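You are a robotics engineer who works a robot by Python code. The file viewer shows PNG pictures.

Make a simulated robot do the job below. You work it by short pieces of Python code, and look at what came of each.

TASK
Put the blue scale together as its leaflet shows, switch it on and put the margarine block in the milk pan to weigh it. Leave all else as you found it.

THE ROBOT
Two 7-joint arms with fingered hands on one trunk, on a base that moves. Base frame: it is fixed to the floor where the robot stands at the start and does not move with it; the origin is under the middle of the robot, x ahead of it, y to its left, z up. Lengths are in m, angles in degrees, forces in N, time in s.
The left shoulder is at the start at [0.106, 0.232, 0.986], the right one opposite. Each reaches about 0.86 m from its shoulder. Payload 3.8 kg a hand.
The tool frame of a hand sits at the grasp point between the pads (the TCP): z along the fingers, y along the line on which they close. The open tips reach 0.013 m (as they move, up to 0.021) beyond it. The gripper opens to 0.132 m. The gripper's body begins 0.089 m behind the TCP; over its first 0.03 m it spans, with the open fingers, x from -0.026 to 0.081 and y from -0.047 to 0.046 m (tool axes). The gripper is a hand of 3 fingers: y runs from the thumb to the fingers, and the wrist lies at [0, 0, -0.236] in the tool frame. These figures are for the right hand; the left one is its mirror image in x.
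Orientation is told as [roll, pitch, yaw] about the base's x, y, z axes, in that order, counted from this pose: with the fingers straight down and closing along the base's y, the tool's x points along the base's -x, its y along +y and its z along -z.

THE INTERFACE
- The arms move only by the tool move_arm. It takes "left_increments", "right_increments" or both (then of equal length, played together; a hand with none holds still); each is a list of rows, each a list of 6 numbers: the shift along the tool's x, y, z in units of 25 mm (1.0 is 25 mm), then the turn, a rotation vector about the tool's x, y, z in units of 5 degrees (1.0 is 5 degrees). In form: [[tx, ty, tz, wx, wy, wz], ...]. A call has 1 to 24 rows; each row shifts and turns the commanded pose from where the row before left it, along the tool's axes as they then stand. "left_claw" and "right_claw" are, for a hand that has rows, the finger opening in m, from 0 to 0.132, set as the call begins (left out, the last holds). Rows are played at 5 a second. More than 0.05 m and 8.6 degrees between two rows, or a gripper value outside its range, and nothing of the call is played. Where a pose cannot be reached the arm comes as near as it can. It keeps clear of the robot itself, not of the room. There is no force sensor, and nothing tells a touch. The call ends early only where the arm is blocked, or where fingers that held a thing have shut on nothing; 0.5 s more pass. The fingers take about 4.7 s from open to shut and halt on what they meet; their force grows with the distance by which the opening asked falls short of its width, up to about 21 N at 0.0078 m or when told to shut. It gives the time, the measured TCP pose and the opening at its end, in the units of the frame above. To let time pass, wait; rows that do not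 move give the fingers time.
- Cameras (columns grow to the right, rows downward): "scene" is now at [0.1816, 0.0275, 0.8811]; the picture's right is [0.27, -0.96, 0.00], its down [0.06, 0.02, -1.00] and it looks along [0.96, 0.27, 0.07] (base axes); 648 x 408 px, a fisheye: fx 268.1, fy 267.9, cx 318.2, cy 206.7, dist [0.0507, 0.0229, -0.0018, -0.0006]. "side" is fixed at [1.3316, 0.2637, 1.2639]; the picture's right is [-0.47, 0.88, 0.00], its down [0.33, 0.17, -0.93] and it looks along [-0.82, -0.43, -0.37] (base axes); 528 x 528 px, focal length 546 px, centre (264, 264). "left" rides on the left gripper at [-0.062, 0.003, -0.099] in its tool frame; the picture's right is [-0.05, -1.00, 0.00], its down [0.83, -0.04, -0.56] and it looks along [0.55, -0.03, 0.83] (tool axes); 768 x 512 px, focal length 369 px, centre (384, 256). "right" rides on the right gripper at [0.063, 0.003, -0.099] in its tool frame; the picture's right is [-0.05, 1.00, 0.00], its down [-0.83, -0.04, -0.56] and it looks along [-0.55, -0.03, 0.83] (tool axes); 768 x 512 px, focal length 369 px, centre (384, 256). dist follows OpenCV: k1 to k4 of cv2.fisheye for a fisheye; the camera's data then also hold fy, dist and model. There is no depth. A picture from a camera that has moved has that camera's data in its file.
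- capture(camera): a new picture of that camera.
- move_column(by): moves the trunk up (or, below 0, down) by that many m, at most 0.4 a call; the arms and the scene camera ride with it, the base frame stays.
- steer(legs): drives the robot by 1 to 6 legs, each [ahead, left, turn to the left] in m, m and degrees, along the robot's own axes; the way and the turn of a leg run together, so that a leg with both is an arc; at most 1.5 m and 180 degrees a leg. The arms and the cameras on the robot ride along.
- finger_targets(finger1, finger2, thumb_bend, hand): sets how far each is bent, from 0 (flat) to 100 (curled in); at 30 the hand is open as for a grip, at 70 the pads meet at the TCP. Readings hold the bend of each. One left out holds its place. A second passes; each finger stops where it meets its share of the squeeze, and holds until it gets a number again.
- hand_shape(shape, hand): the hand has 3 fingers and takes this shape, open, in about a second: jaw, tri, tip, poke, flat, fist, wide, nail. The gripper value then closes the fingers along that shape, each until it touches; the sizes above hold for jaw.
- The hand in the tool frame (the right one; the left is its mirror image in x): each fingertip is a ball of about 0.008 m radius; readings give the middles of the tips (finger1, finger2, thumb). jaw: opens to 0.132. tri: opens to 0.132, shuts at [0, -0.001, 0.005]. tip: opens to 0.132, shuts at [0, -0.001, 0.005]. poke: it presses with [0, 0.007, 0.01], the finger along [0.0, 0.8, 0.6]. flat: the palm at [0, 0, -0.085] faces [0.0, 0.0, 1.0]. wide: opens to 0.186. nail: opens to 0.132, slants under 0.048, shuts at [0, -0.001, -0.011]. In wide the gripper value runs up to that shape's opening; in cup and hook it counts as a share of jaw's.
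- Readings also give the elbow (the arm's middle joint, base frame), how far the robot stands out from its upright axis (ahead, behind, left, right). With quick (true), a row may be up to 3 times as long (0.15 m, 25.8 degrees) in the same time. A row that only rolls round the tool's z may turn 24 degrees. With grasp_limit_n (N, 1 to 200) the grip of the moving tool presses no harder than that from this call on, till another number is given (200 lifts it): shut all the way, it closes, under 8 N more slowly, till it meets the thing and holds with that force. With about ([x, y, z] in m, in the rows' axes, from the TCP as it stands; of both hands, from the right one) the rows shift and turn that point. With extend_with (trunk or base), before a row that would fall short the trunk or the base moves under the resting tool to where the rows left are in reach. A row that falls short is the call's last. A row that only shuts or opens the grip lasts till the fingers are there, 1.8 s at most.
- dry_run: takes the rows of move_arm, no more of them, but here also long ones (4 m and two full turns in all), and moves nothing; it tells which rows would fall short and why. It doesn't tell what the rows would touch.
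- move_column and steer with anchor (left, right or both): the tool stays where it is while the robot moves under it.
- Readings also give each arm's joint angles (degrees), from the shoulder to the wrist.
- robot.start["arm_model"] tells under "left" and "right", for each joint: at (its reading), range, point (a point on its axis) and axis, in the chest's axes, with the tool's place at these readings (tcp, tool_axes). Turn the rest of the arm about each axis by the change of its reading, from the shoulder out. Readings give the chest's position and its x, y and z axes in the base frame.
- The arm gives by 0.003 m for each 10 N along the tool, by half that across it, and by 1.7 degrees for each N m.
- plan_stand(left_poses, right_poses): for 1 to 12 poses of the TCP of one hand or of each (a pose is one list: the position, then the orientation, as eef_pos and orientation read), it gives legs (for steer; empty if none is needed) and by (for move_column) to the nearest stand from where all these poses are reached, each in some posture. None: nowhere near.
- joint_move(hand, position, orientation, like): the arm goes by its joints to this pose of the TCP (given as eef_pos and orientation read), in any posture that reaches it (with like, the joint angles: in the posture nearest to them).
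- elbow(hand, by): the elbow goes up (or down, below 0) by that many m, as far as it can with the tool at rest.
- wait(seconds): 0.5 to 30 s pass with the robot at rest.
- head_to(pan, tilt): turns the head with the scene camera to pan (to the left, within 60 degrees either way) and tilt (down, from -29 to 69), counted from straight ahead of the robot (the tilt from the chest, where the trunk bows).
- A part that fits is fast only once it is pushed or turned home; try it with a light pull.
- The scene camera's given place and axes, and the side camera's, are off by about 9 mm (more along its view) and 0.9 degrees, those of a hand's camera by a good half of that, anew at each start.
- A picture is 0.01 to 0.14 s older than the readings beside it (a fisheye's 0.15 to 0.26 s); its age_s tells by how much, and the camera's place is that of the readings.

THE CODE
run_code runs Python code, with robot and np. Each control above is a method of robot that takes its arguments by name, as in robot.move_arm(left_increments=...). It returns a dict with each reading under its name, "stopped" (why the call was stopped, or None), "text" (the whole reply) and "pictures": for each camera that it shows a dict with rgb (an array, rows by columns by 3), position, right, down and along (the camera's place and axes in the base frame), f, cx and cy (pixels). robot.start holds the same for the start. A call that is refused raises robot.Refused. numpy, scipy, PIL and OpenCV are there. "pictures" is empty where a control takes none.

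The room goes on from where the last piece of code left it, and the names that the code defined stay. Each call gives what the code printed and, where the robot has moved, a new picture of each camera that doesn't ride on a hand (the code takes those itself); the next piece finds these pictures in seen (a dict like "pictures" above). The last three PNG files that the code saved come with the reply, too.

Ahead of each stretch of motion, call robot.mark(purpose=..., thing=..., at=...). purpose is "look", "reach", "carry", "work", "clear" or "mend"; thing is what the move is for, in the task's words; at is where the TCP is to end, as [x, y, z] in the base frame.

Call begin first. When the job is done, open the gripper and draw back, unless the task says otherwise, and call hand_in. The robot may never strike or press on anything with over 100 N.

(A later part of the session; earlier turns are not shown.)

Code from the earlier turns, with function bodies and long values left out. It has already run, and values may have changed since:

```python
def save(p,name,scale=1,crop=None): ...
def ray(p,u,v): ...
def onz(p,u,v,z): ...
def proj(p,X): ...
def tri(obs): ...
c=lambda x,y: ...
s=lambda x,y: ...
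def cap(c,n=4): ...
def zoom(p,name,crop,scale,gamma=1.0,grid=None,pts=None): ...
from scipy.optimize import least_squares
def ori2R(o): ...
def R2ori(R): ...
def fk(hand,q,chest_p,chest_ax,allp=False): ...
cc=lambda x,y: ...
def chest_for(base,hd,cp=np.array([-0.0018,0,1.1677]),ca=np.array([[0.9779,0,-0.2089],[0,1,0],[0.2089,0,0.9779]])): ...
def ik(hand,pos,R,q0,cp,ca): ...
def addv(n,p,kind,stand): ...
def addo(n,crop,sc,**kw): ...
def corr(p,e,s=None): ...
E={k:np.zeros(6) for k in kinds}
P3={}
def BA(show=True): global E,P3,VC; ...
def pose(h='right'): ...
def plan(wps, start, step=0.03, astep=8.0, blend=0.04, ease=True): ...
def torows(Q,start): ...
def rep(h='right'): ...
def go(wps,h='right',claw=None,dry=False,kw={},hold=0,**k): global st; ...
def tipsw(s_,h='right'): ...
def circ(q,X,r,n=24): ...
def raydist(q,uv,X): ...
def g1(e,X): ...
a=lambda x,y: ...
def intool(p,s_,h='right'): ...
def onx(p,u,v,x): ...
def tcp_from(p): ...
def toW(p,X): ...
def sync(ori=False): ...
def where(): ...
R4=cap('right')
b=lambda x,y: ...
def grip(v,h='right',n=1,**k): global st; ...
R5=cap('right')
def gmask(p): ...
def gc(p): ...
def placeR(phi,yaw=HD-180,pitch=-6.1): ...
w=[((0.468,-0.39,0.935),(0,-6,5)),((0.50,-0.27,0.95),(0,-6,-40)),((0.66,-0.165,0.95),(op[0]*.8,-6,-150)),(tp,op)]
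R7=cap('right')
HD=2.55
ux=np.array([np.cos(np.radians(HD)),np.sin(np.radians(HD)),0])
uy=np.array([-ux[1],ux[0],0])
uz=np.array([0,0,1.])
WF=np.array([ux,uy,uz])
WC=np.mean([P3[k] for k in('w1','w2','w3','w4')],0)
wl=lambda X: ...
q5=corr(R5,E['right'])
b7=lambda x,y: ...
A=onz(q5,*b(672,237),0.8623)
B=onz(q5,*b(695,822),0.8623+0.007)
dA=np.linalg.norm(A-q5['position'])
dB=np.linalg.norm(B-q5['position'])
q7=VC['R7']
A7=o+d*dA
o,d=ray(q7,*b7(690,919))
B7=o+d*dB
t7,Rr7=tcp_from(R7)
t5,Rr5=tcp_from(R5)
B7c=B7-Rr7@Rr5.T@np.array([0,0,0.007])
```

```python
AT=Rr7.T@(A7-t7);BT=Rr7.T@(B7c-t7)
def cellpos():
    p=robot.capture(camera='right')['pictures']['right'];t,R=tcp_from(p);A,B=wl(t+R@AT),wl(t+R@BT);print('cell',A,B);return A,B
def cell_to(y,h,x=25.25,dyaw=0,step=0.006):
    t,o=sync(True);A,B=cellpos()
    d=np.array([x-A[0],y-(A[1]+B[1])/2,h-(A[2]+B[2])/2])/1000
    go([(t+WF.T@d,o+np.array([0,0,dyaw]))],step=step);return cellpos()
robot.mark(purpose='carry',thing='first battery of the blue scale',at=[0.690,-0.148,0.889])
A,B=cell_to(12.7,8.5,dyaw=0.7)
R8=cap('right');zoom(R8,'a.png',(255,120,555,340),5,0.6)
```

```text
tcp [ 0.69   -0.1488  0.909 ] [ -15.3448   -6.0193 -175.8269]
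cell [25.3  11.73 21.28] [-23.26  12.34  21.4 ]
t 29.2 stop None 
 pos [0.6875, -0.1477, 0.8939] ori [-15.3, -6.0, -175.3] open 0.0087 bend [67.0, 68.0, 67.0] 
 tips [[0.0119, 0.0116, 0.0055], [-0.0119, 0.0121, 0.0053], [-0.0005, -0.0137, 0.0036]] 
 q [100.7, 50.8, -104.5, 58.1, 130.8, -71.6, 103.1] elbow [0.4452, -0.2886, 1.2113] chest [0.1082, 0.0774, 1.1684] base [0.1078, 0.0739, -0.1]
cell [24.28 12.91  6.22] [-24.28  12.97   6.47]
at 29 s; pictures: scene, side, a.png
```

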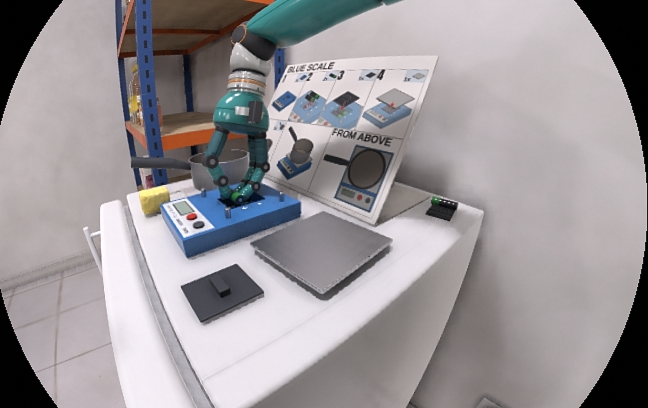

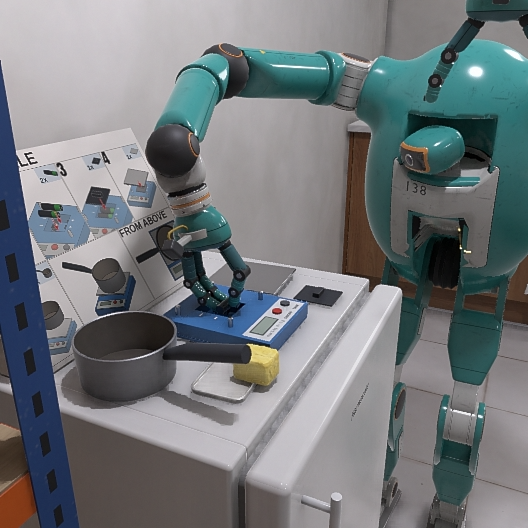

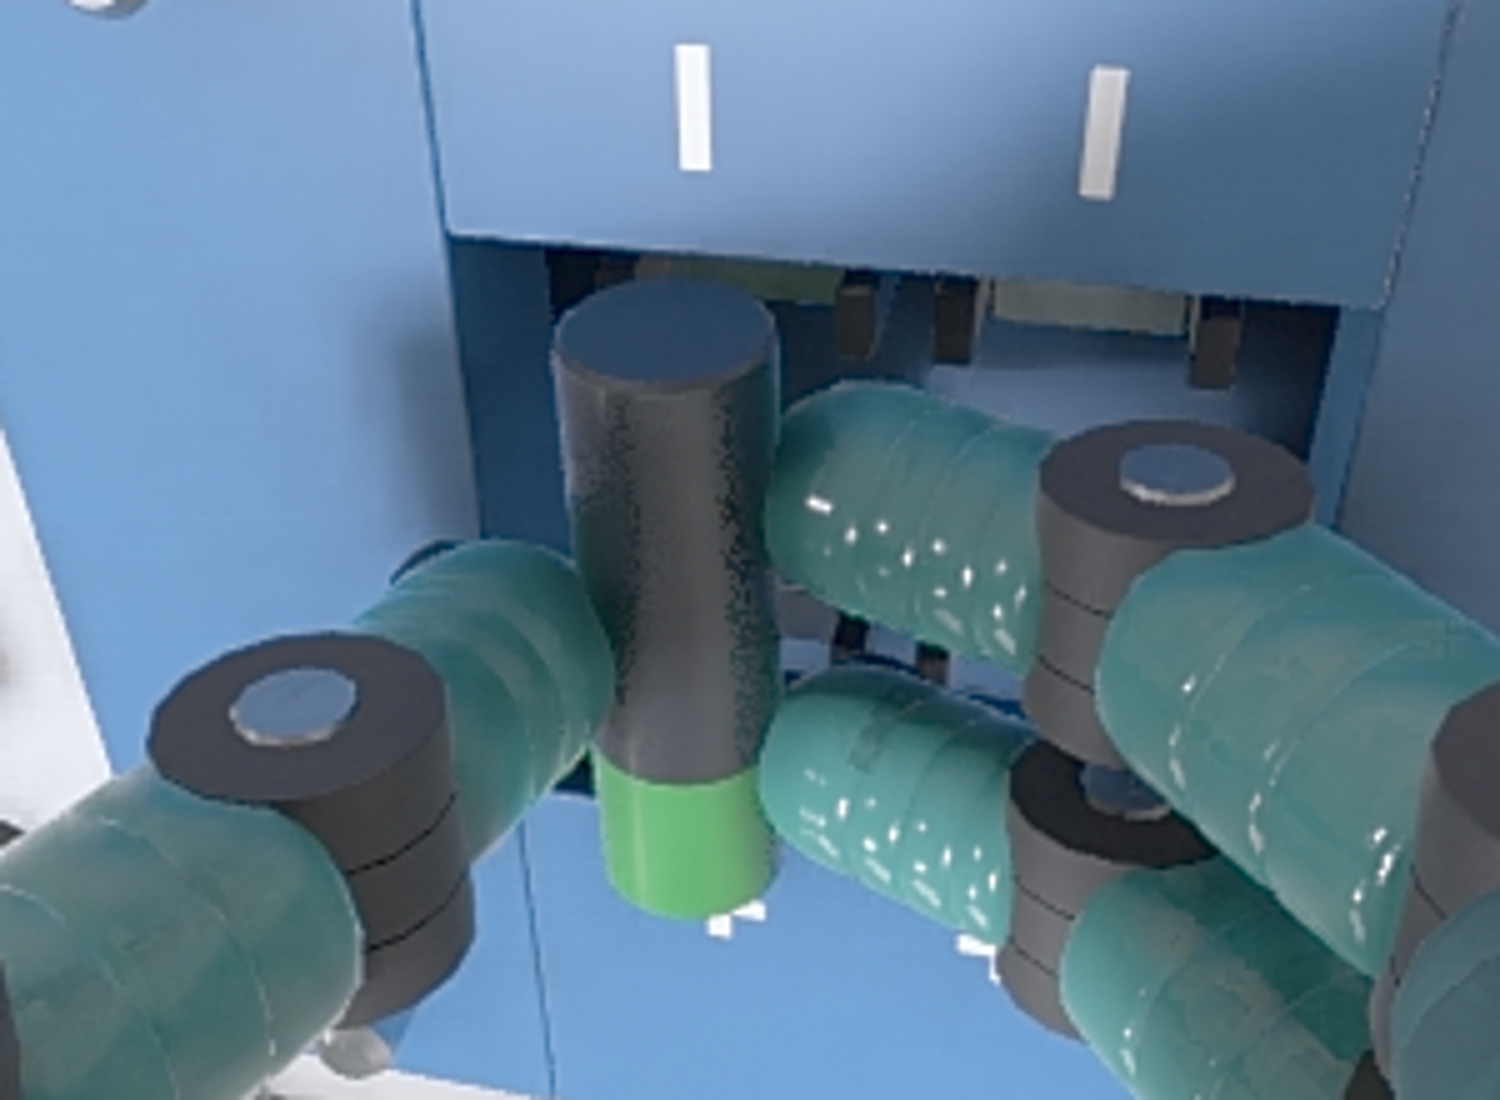

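```python
q8=corr(R8,E['right'])
for uv in [(447,234),(1387,307),(693,107),(1104,133),(522,790)]: print(wl(onz(q8,*b7(*uv),WC[2])))
A,B=cell_to(12.7,2.0,x=25.1,step=0.003)
R9=cap('right');zoom(R9,'a.png',(255,120,555,340),5,0.6)
C9=cap('scene');zoom(C9,'c.png',(200,160,280,225),14,0.6)
S9=cap('side');zoom(S9,'b.png',(180,265,270,335),14,0.6)
```

```text
[26.61 30.02  0.  ]
[ 26.92 -31.75   0.  ]
[36.95 12.12  0.  ]
[ 36.97 -13.49   0.  ]
[-26.84  29.6    0.  ]
tcp [ 0.689  -0.1479  0.894 ] [ -15.3684   -6.1708 -175.1715]
cell [24.28 12.91  6.22] [-24.28  12.97   6.47]
t 29.9 stop None 
 pos [0.6903, -0.1479, 0.8903] ori [-15.3, -6.1, -175.3] open 0.0087 bend [67.0, 68.0, 67.0] 
 tips [[0.0119, 0.0116, 0.0055], [-0.0119, 0.0121, 0.0053], [-0.0005, -0.0137, 0.0036]] 
 q [100.2, 50.3, -104.4, 57.4, 130.7, -71.6, 102.7] elbow [0.4449, -0.295, 1.2091] chest [0.1082, 0.0773, 1.1684] base [0.1078, 0.0739, -0.1]
cell [24.39 13.45  2.18] [-24.17  13.59   2.42]
at 30 s; pictures: scene, side, a.png, c.png, b.png
```

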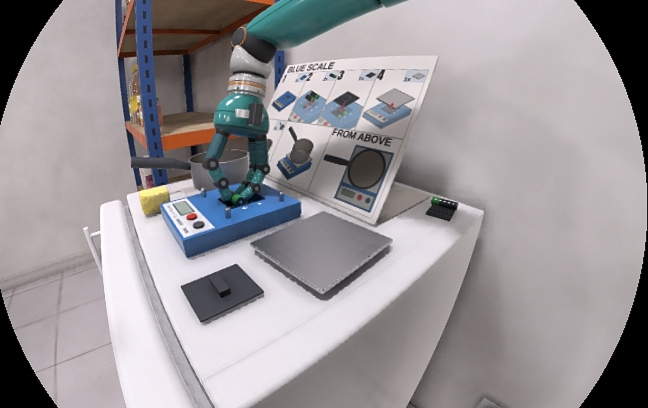

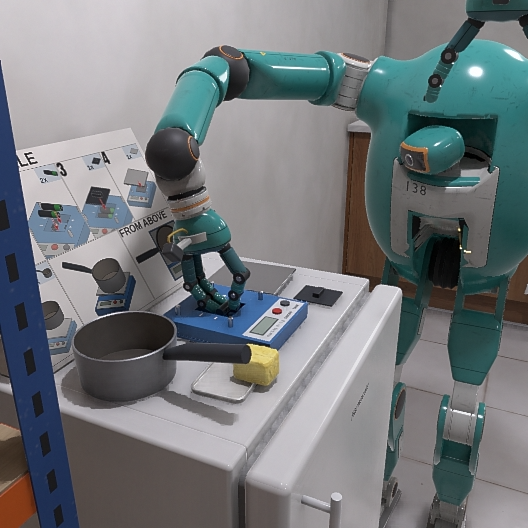

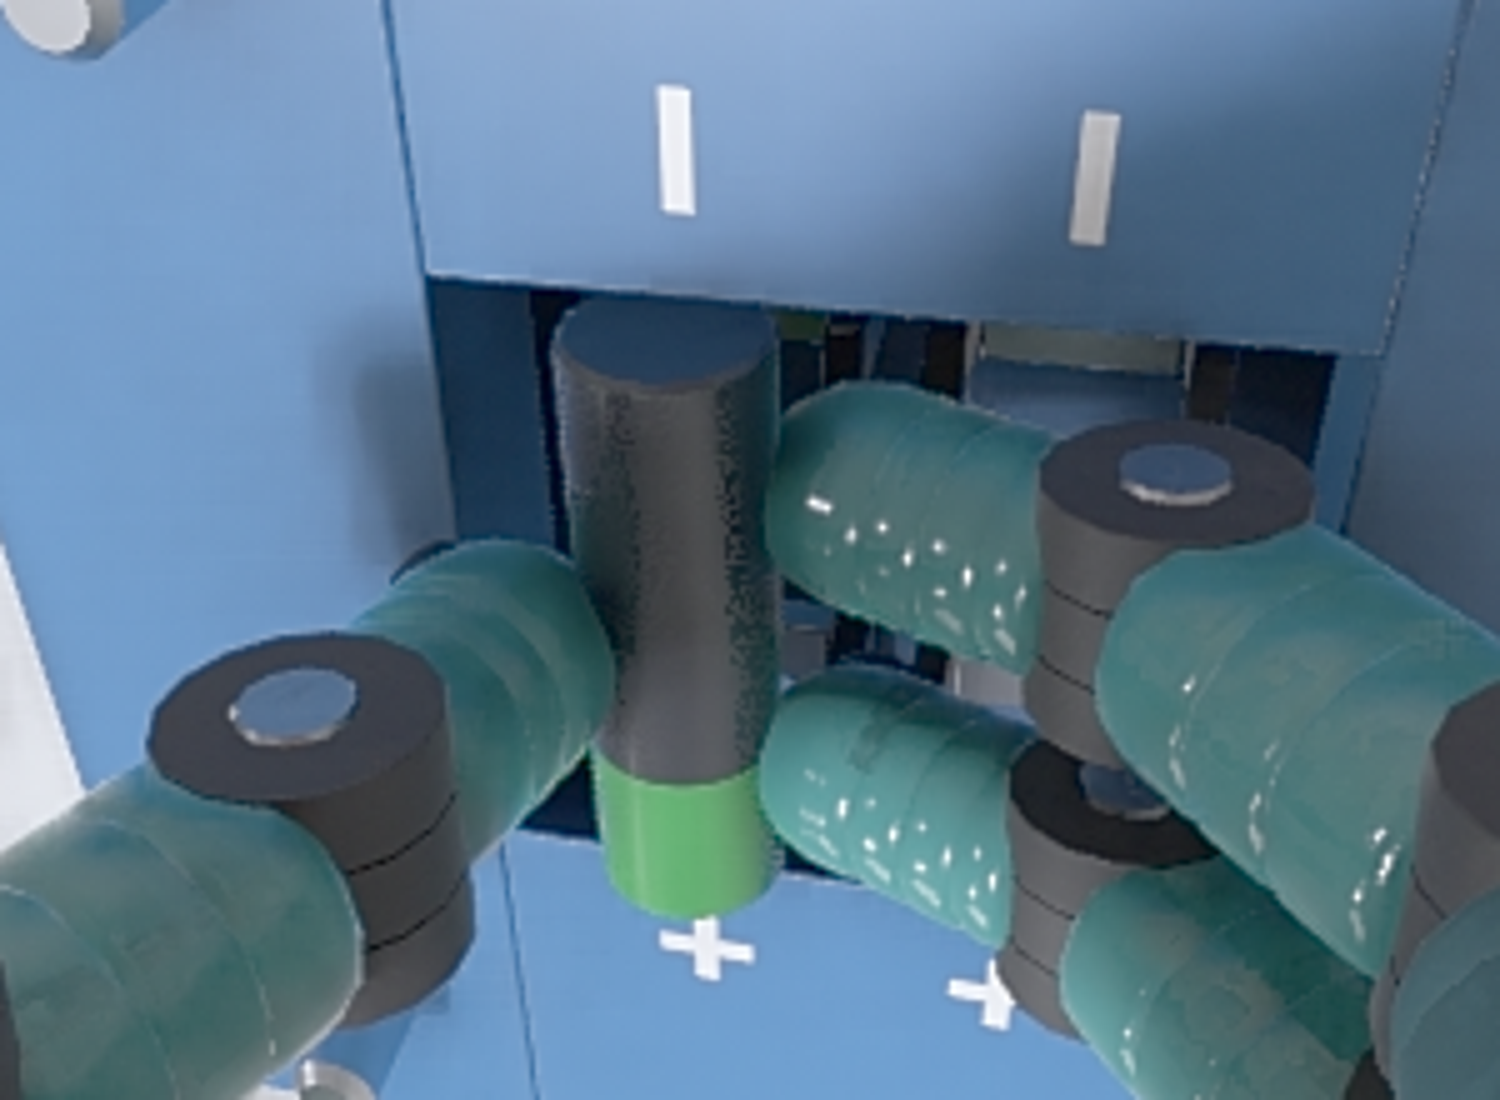

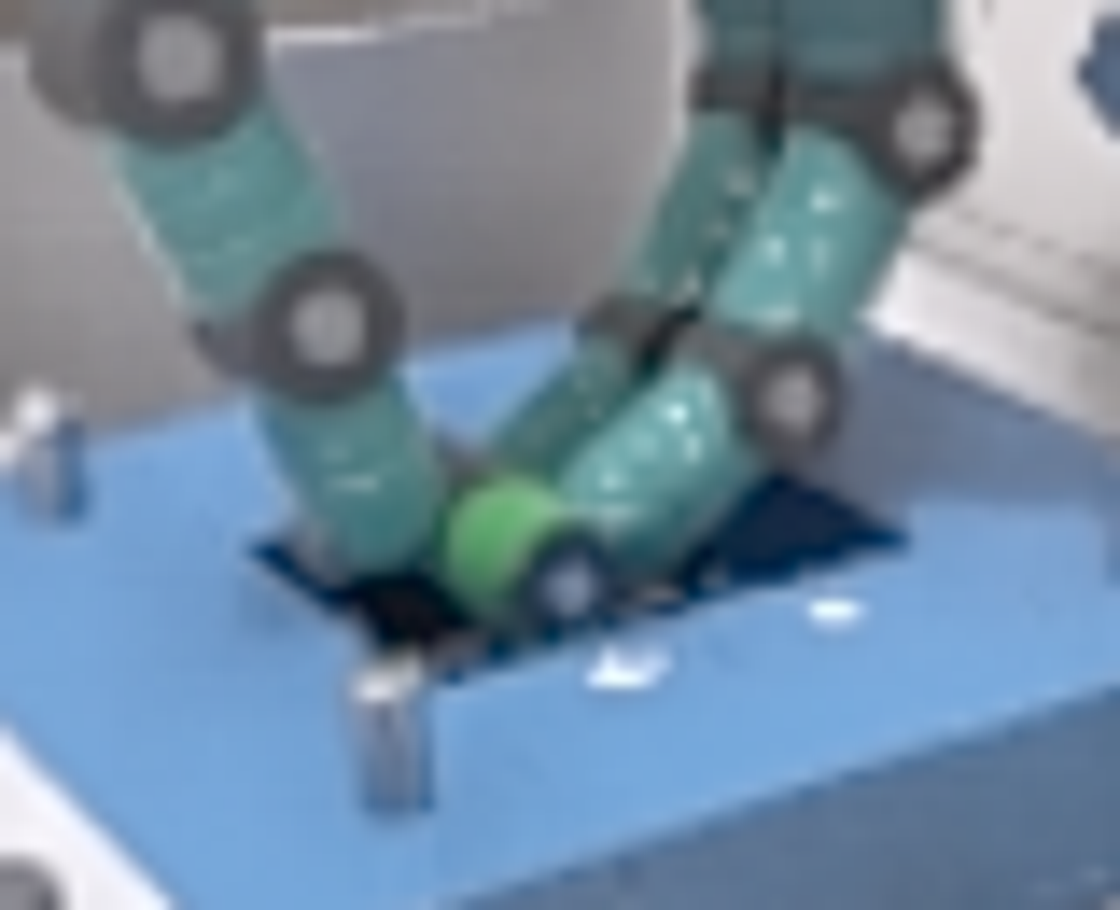

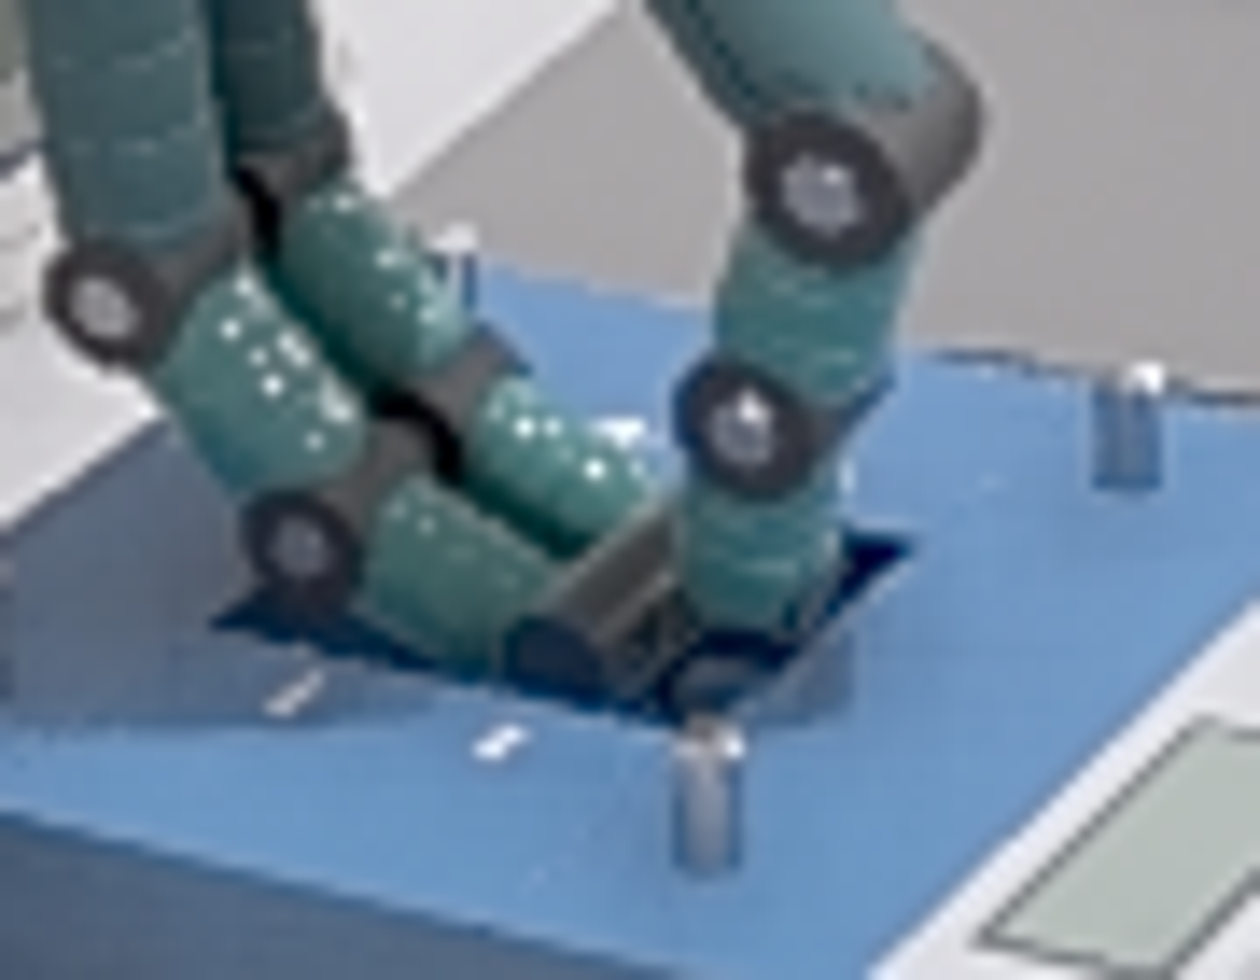

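```python
q9=corr(R9,E['right'])
for uv in [(425,274),(1388,355),(676,150),(1095,178),(707,947)]: print(wl(onz(q9,*b7(*uv),WC[2])))
A,B=cell_to(12.0,0.6,x=25.3,step=0.003)
R10=cap('right',2);zoom(R10,'b.png',(255,120,555,340),5,0.6)
if 10.8<A[1]<13.2 and A[2]<2 and A[0]>24:
    grip(0.019);where()
    R11=cap('right');zoom(R11,'a.png',(255,120,555,340),5,0.6)
    C9=cap('scene');zoom(C9,'c.png',(200,160,280,225),14,0.6)
```

```text
[25.78 30.83  0.  ]
[ 25.9  -31.35   0.  ]
[35.98 12.77  0.  ]
[ 36.   -12.87   0.  ]
[-38.7   12.83   0.  ]
tcp [ 0.689  -0.1473  0.8899] [ -15.3344   -6.1517 -175.2775]
cell [24.39 13.45  2.18] [-24.17  13.59   2.42]
t 30.4 stop None 
 pos [0.6901, -0.1501, 0.8887] ori [-15.3, -6.1, -175.3] open 0.0087 bend [67.0, 68.0, 67.0] 
 tips [[0.0119, 0.0116, 0.0055], [-0.0119, 0.0121, 0.0053], [0.0001, -0.0151, 0.0045]] 
 q [100.0, 50.3, -104.3, 57.0, 130.7, -71.7, 102.3] elbow [0.4473, -0.2936, 1.21] chest [0.108, 0.0773, 1.1684] base [0.1078, 0.0739, -0.1]
cell [25.73 11.86  0.89] [-22.83  11.85   1.02]
t 31.4 stop None 
 pos [0.6905, -0.1495, 0.8889] ori [-15.3, -6.0, -175.4] open 0.0176 bend [64.0, 64.0, 65.0] 
 tips [[0.0125, 0.0169, 0.0049], [-0.0122, 0.0165, 0.0064], [-0.0003, -0.0191, 0.0041]] 
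 q [100.0, 50.2, -104.3, 56.9, 130.7, -71.7, 102.3] elbow [0.4473, -0.2936, 1.21] chest [0.1082, 0.0773, 1.1684] base [0.1078, 0.0739, -0.1]
tcp [ 0.6917 -0.1504  0.8892] [ -15.3606   -6.0304 -175.1293] cmd (array([ 0.69  , -0.1488,  0.8882]), array([ -15.3344,   -6.1517, -175.2775]))
at 31 s; pictures: scene, side, b.png, a.png, c.png
```

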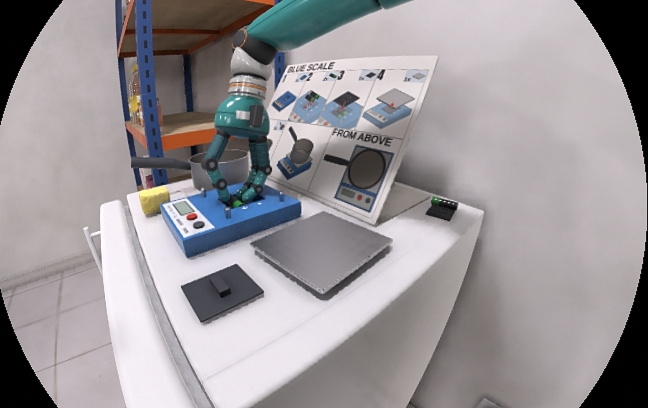

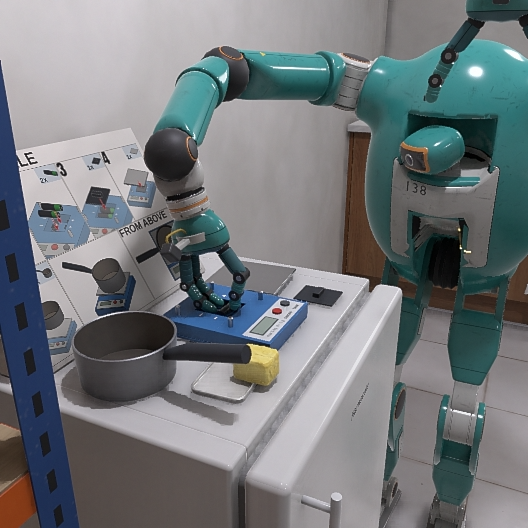

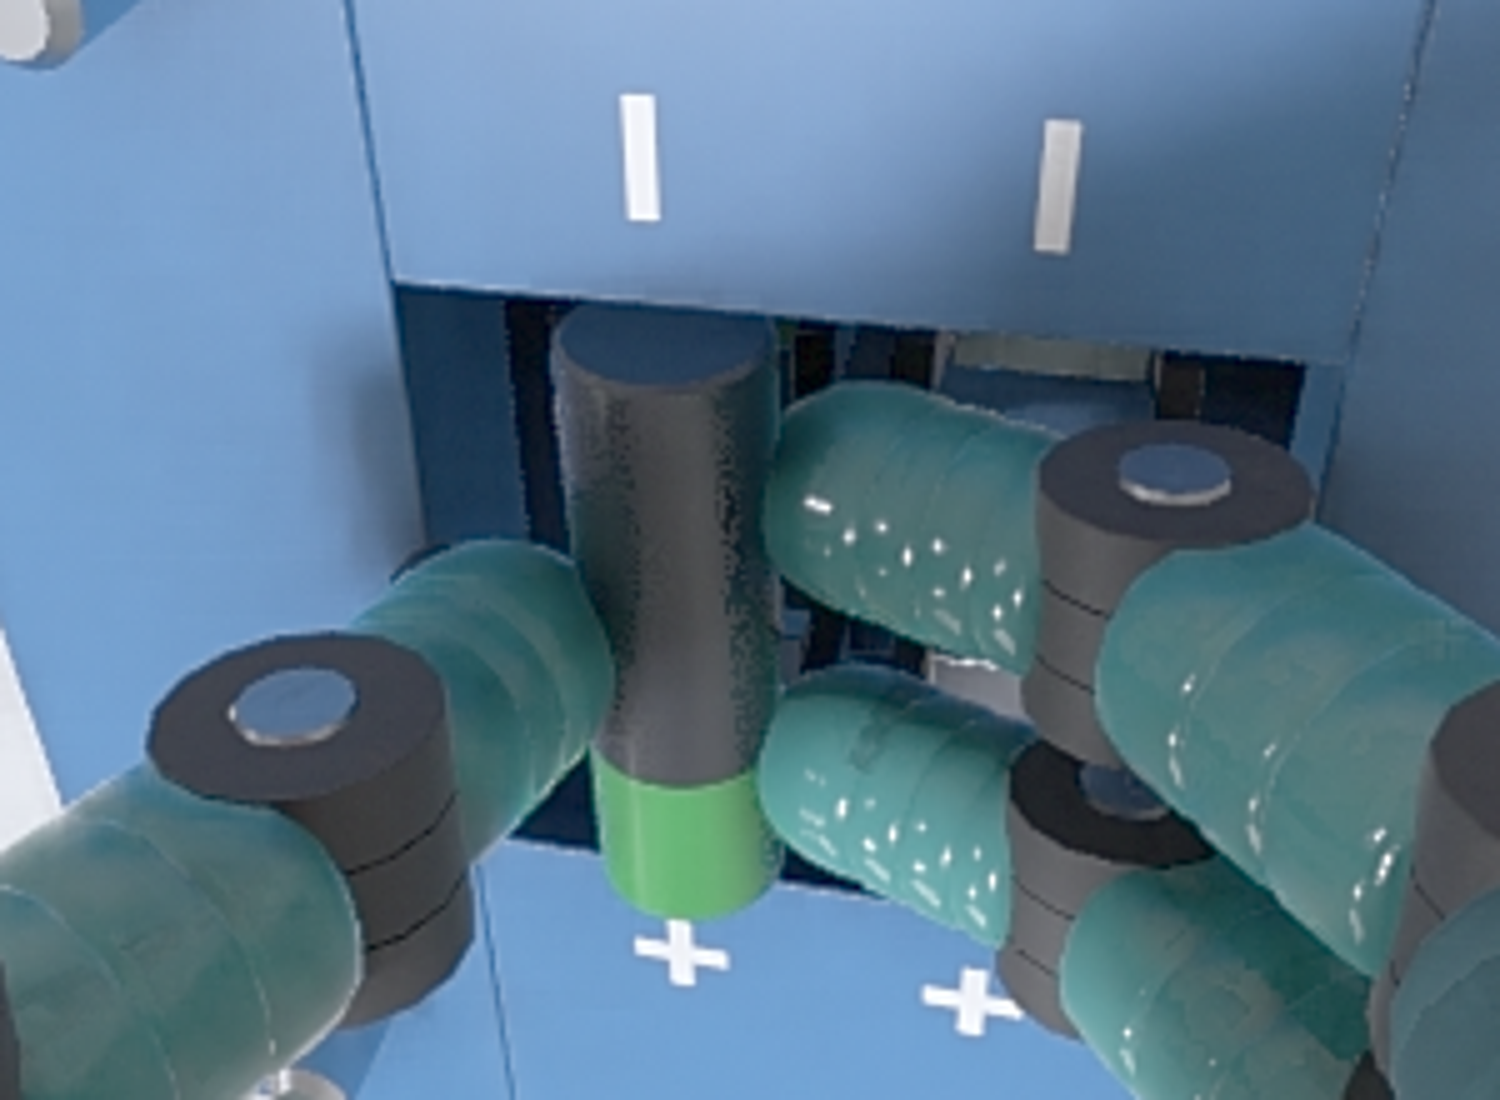

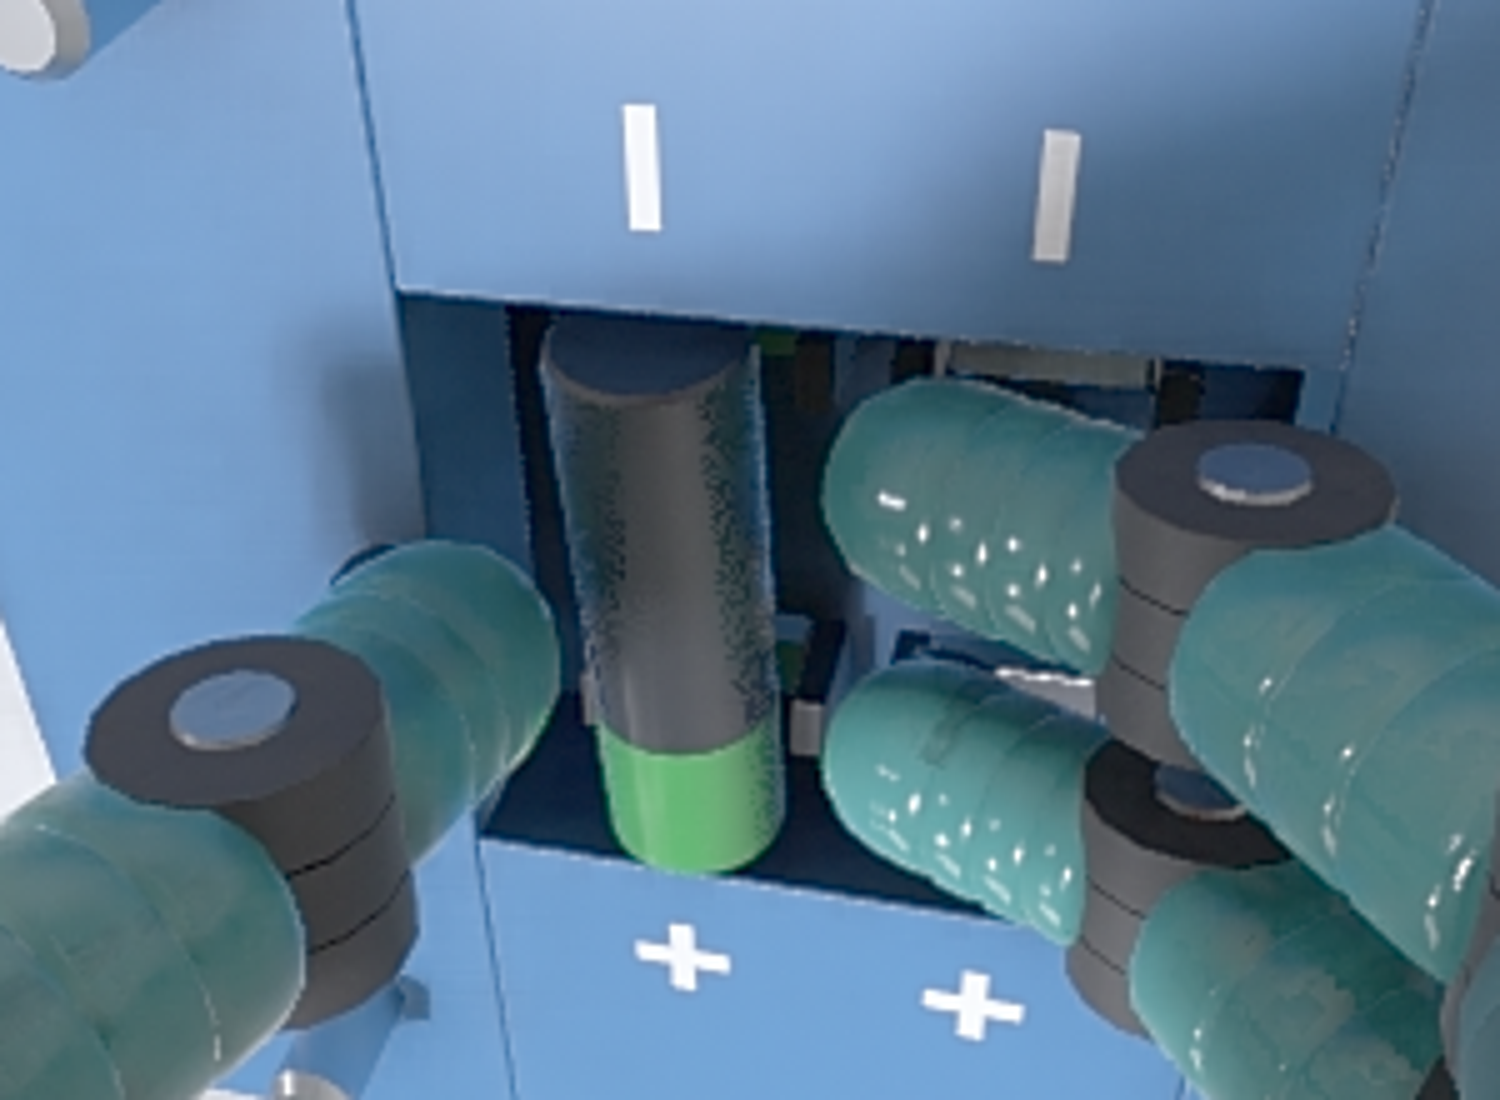

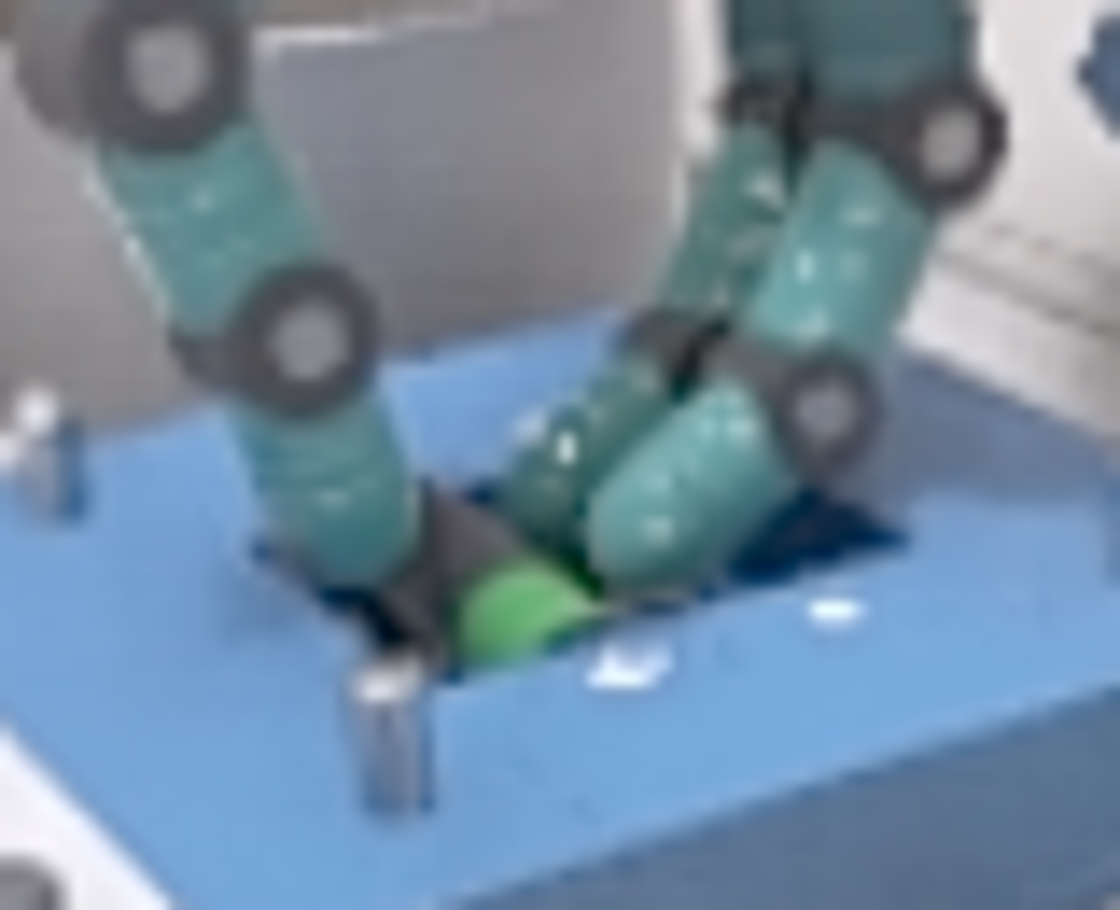

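```python
MODEL={'w1':(-26.5,-30.85,0),'w2':(-26.5,30.85,0),'w3':(26.5,-30.85,0),'w4':(26.5,30.85,0),'m1':(36.95,-12.72,0.15),'m2':(36.95,12.72,0.15),'p1':(-36.95,-12.72,0.15),'p2':(-36.95,12.72,0.15),'pin1':(-50.2,-45.3,13.6),'pin2':(-50.2,45.3,13.6),'pin3':(50.2,-45.3,13.6),'pin4':(50.2,45.3,13.6)}
lw=lambda v:WC+WF.T@np.array(v,float)/1000
def reg(p,pts):
    q=corr(p,E['right'])
    def f(x):
        qq=dict(q);qq['position']=q['position']+x/1000
        return np.concatenate([proj(qq,lw(MODEL[k]))-uv for k,uv in pts.items()]+[x*0.2])
    s_=least_squares(f,np.zeros(3));q['position']=q['position']+s_.x/1000;print('reg',s_.x,np.abs(s_.fun).max());return q
q11=reg(R11,{k:b7(*v) for k,v in dict(w4=(395,289),w3=(1350,371),m2=(642,167),m1=(1056,196),p2=(683,958),p1=(973,1006),w2=(477,837)).items()})
def onlx(q,uv,x):
    o,d=ray(q,*uv);o=WF@(o-WC)*1000;d=WF@d;return o+d*(x-o[0])/d[0]
for x in(-22,-23,-24): print(onlx(q11,b7(697,876),x),onlx(q11,b7(686,755),x+12),onlx(q11,b7(645,398),x+48.5))
S11=cap('side');zoom(S11,'b.png',(180,265,270,335),14,0.6)
zoom(R11,'a.png',(340,170,440,310),10,0.45)
# silhouette lines -> axis
def axis_from(q,l1,l2,r1,r2,rad=7.3):
    def f(x):
        A=lw([25,x[0],x[1]]);B=lw([-25,x[2],x[3]]);u=(B-A)/np.linalg.norm(B-A);res=[]
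        for uv,sg in [(l1,1),(l2,1),(r1,-1),(r2,-1)]:
            o,d=ray(q,*uv);n=np.cross(d,u);n/=np.linalg.norm(n);res.append((o-A)@n*1000-sg*rad)
        return res
    return least_squares(f,[12,0,12,0]).x
print(axis_from(q11,b7(546,380),b7(606,790),b7(761,380),b7(784,790)))
q10=reg(R10,{k:b7(*v) for k,v in dict(w4=(392,280),w3=(1352,364),m2=(640,157),m1=(1057,186),p2=(682,952),p1=(973,1002)).items()})
print(axis_from(q10,b7(555,380),b7(598,790),b7(778,380),b7(779,830)))
```

```text
reg [-1.2701  1.3767 -0.8345] 1.0140312666071338
[-22.       9.9637   4.2832] [-10.      10.8054   3.0252] [26.5    10.4382 10.2876]
[-23.      10.2142   3.3654] [-11.      11.0956   1.9806] [25.5    10.8981  8.7307]
[-24.      10.4646   2.4476] [-12.      11.3858   0.9359] [24.5    11.3579  7.1739]
[13.3023 -1.0882 11.4477 -2.6782]
reg [-0.8067 -0.2195 -0.4917] 0.7226300762549727
[11.0879  2.5985 11.6726 -1.0831]
at 31 s; pictures: b.png, a.png
```

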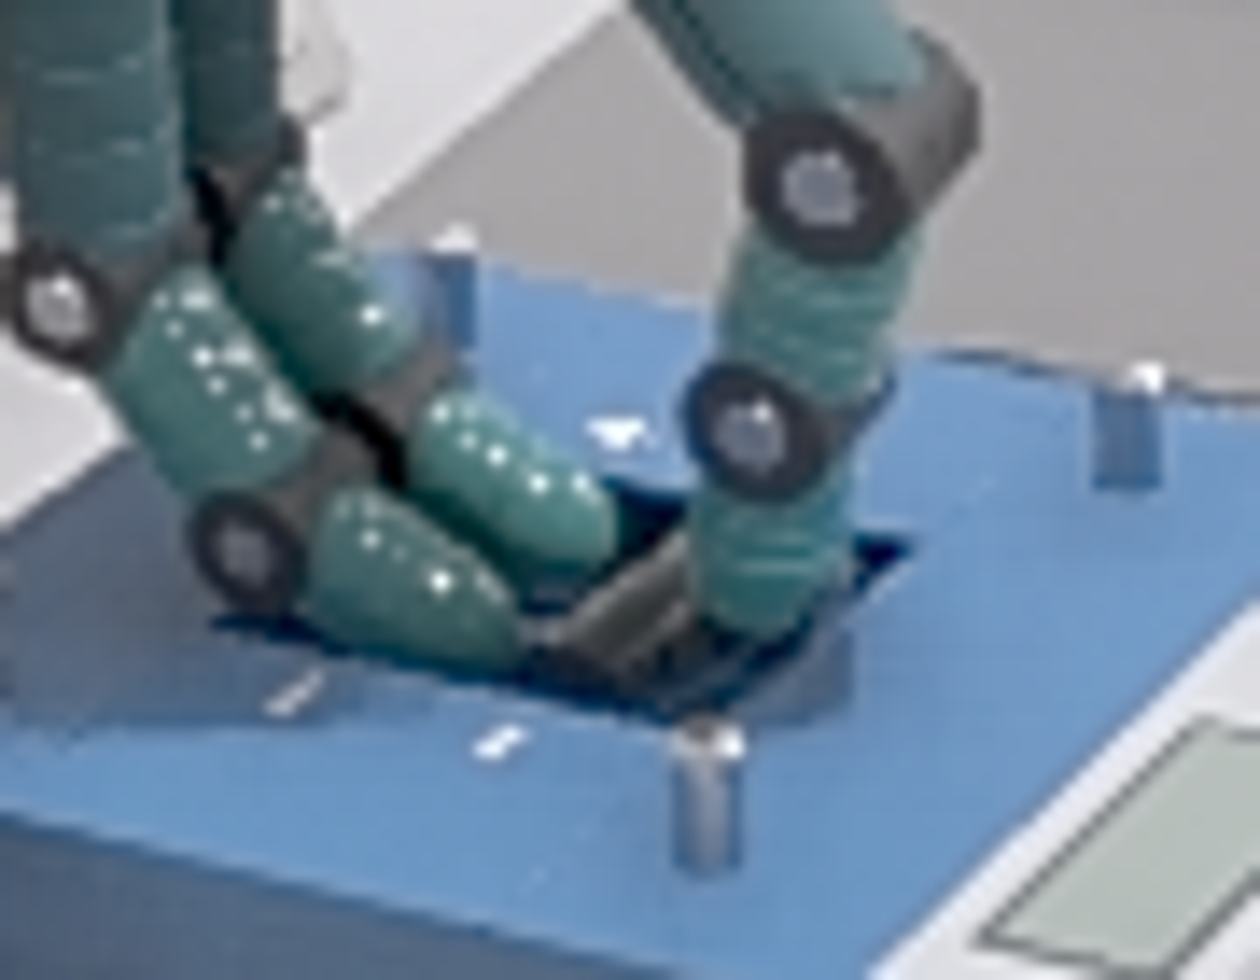

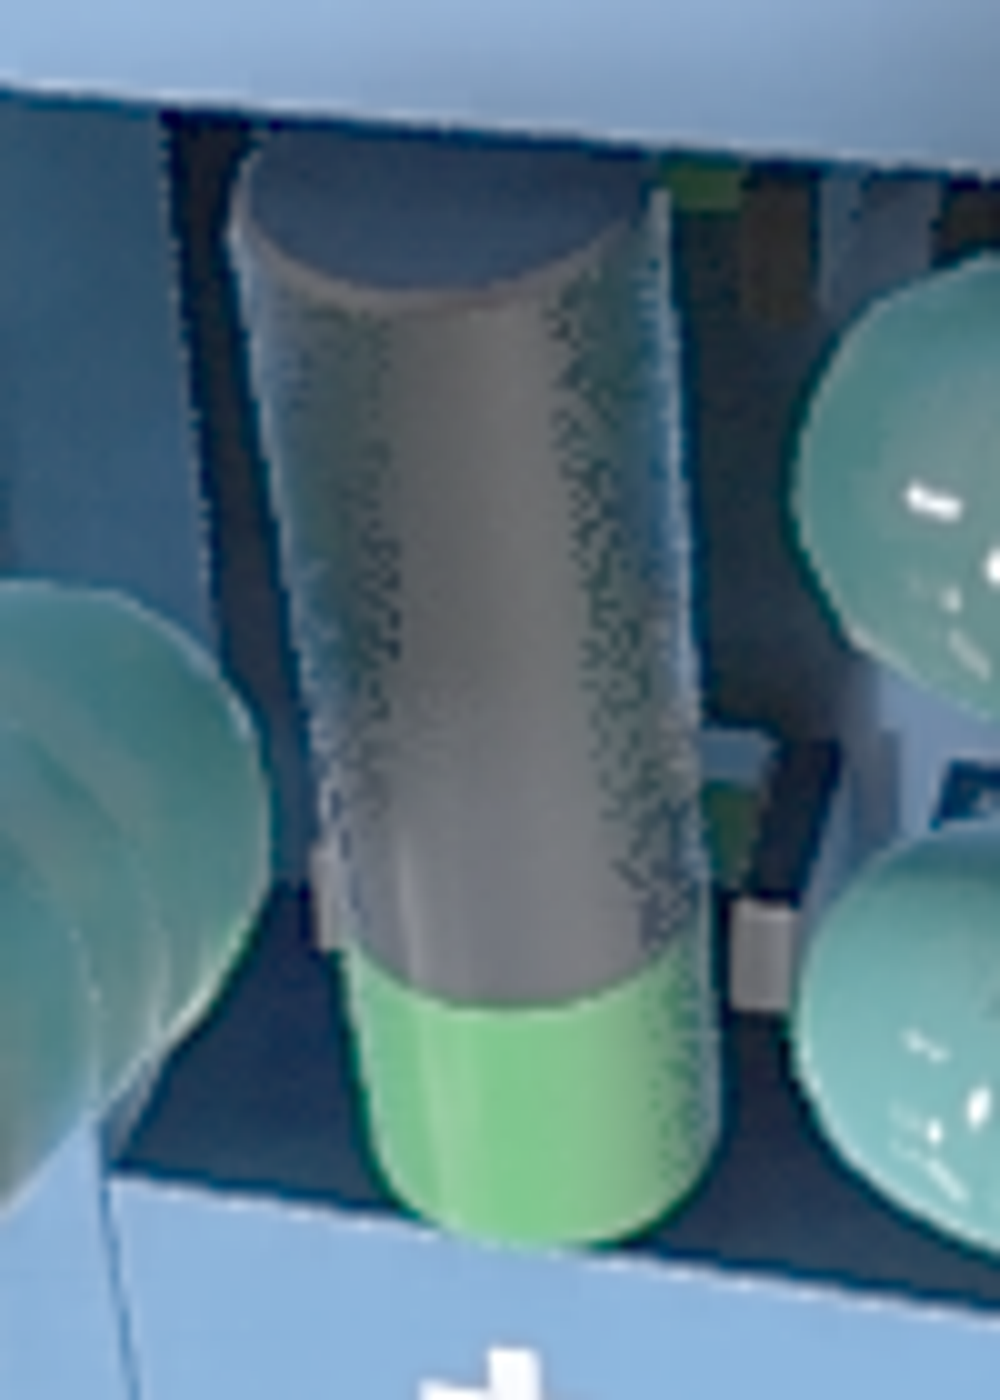

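```python
t,o=sync(True)
Rq,oq=placeR(12,pitch=-1.5);fT=np.array([0,0.0167,0.0055])
print(wl(t+ori2R(o)@fT))
P=lambda y,h,x=1.0:lw([x,y,h])-Rq@fT
robot.mark(purpose='work',thing='first battery of the blue scale',at=[float(v) for v in P(13.3,4)])
go([(P(-3,19),oq),(P(13.3,21),oq),(P(13.3,5),oq)],step=0.006,blend=0.008)
t,R=where();print(wl(t+R@fT))
R12=cap('right');zoom(R12,'a.png',(255,120,555,340),5,0.6)
C9=cap('scene');zoom(C9,'c.png',(200,160,280,225),14,0.6)
S9=cap('side');zoom(S9,'b.png',(180,265,270,335),14,0.6)
```

```text
tcp [ 0.6917 -0.1504  0.8892] [ -15.3606   -6.0304 -175.1293]
[ 3.31 -7.48 -0.59]
t 33.7 stop None 
 pos [0.6873, -0.127, 0.8973] ori [-12.1, -1.2, -177.0] open 0.018 bend [66.0, 65.0, 65.0] 
 tips [[0.0122, 0.0144, 0.0047], [-0.0122, 0.0156, 0.0051], [-0.0003, -0.0191, 0.0041]] 
 q [104.6, 52.2, -108.0, 68.3, 126.2, -63.0, 112.2] elbow [0.4411, -0.2955, 1.2329] chest [0.1068, 0.0761, 1.1693] base [0.1078, 0.0739, -0.1]
tcp [ 0.6878 -0.1276  0.8959] [ -11.927    -1.273  -176.9383] cmd (array([ 0.6881, -0.1293,  0.894 ]), array([ -12.0036,   -1.4152, -176.8935]))
[ 0.84 14.94  6.93]
at 34 s; pictures: scene, side, a.png, c.png, b.png
```

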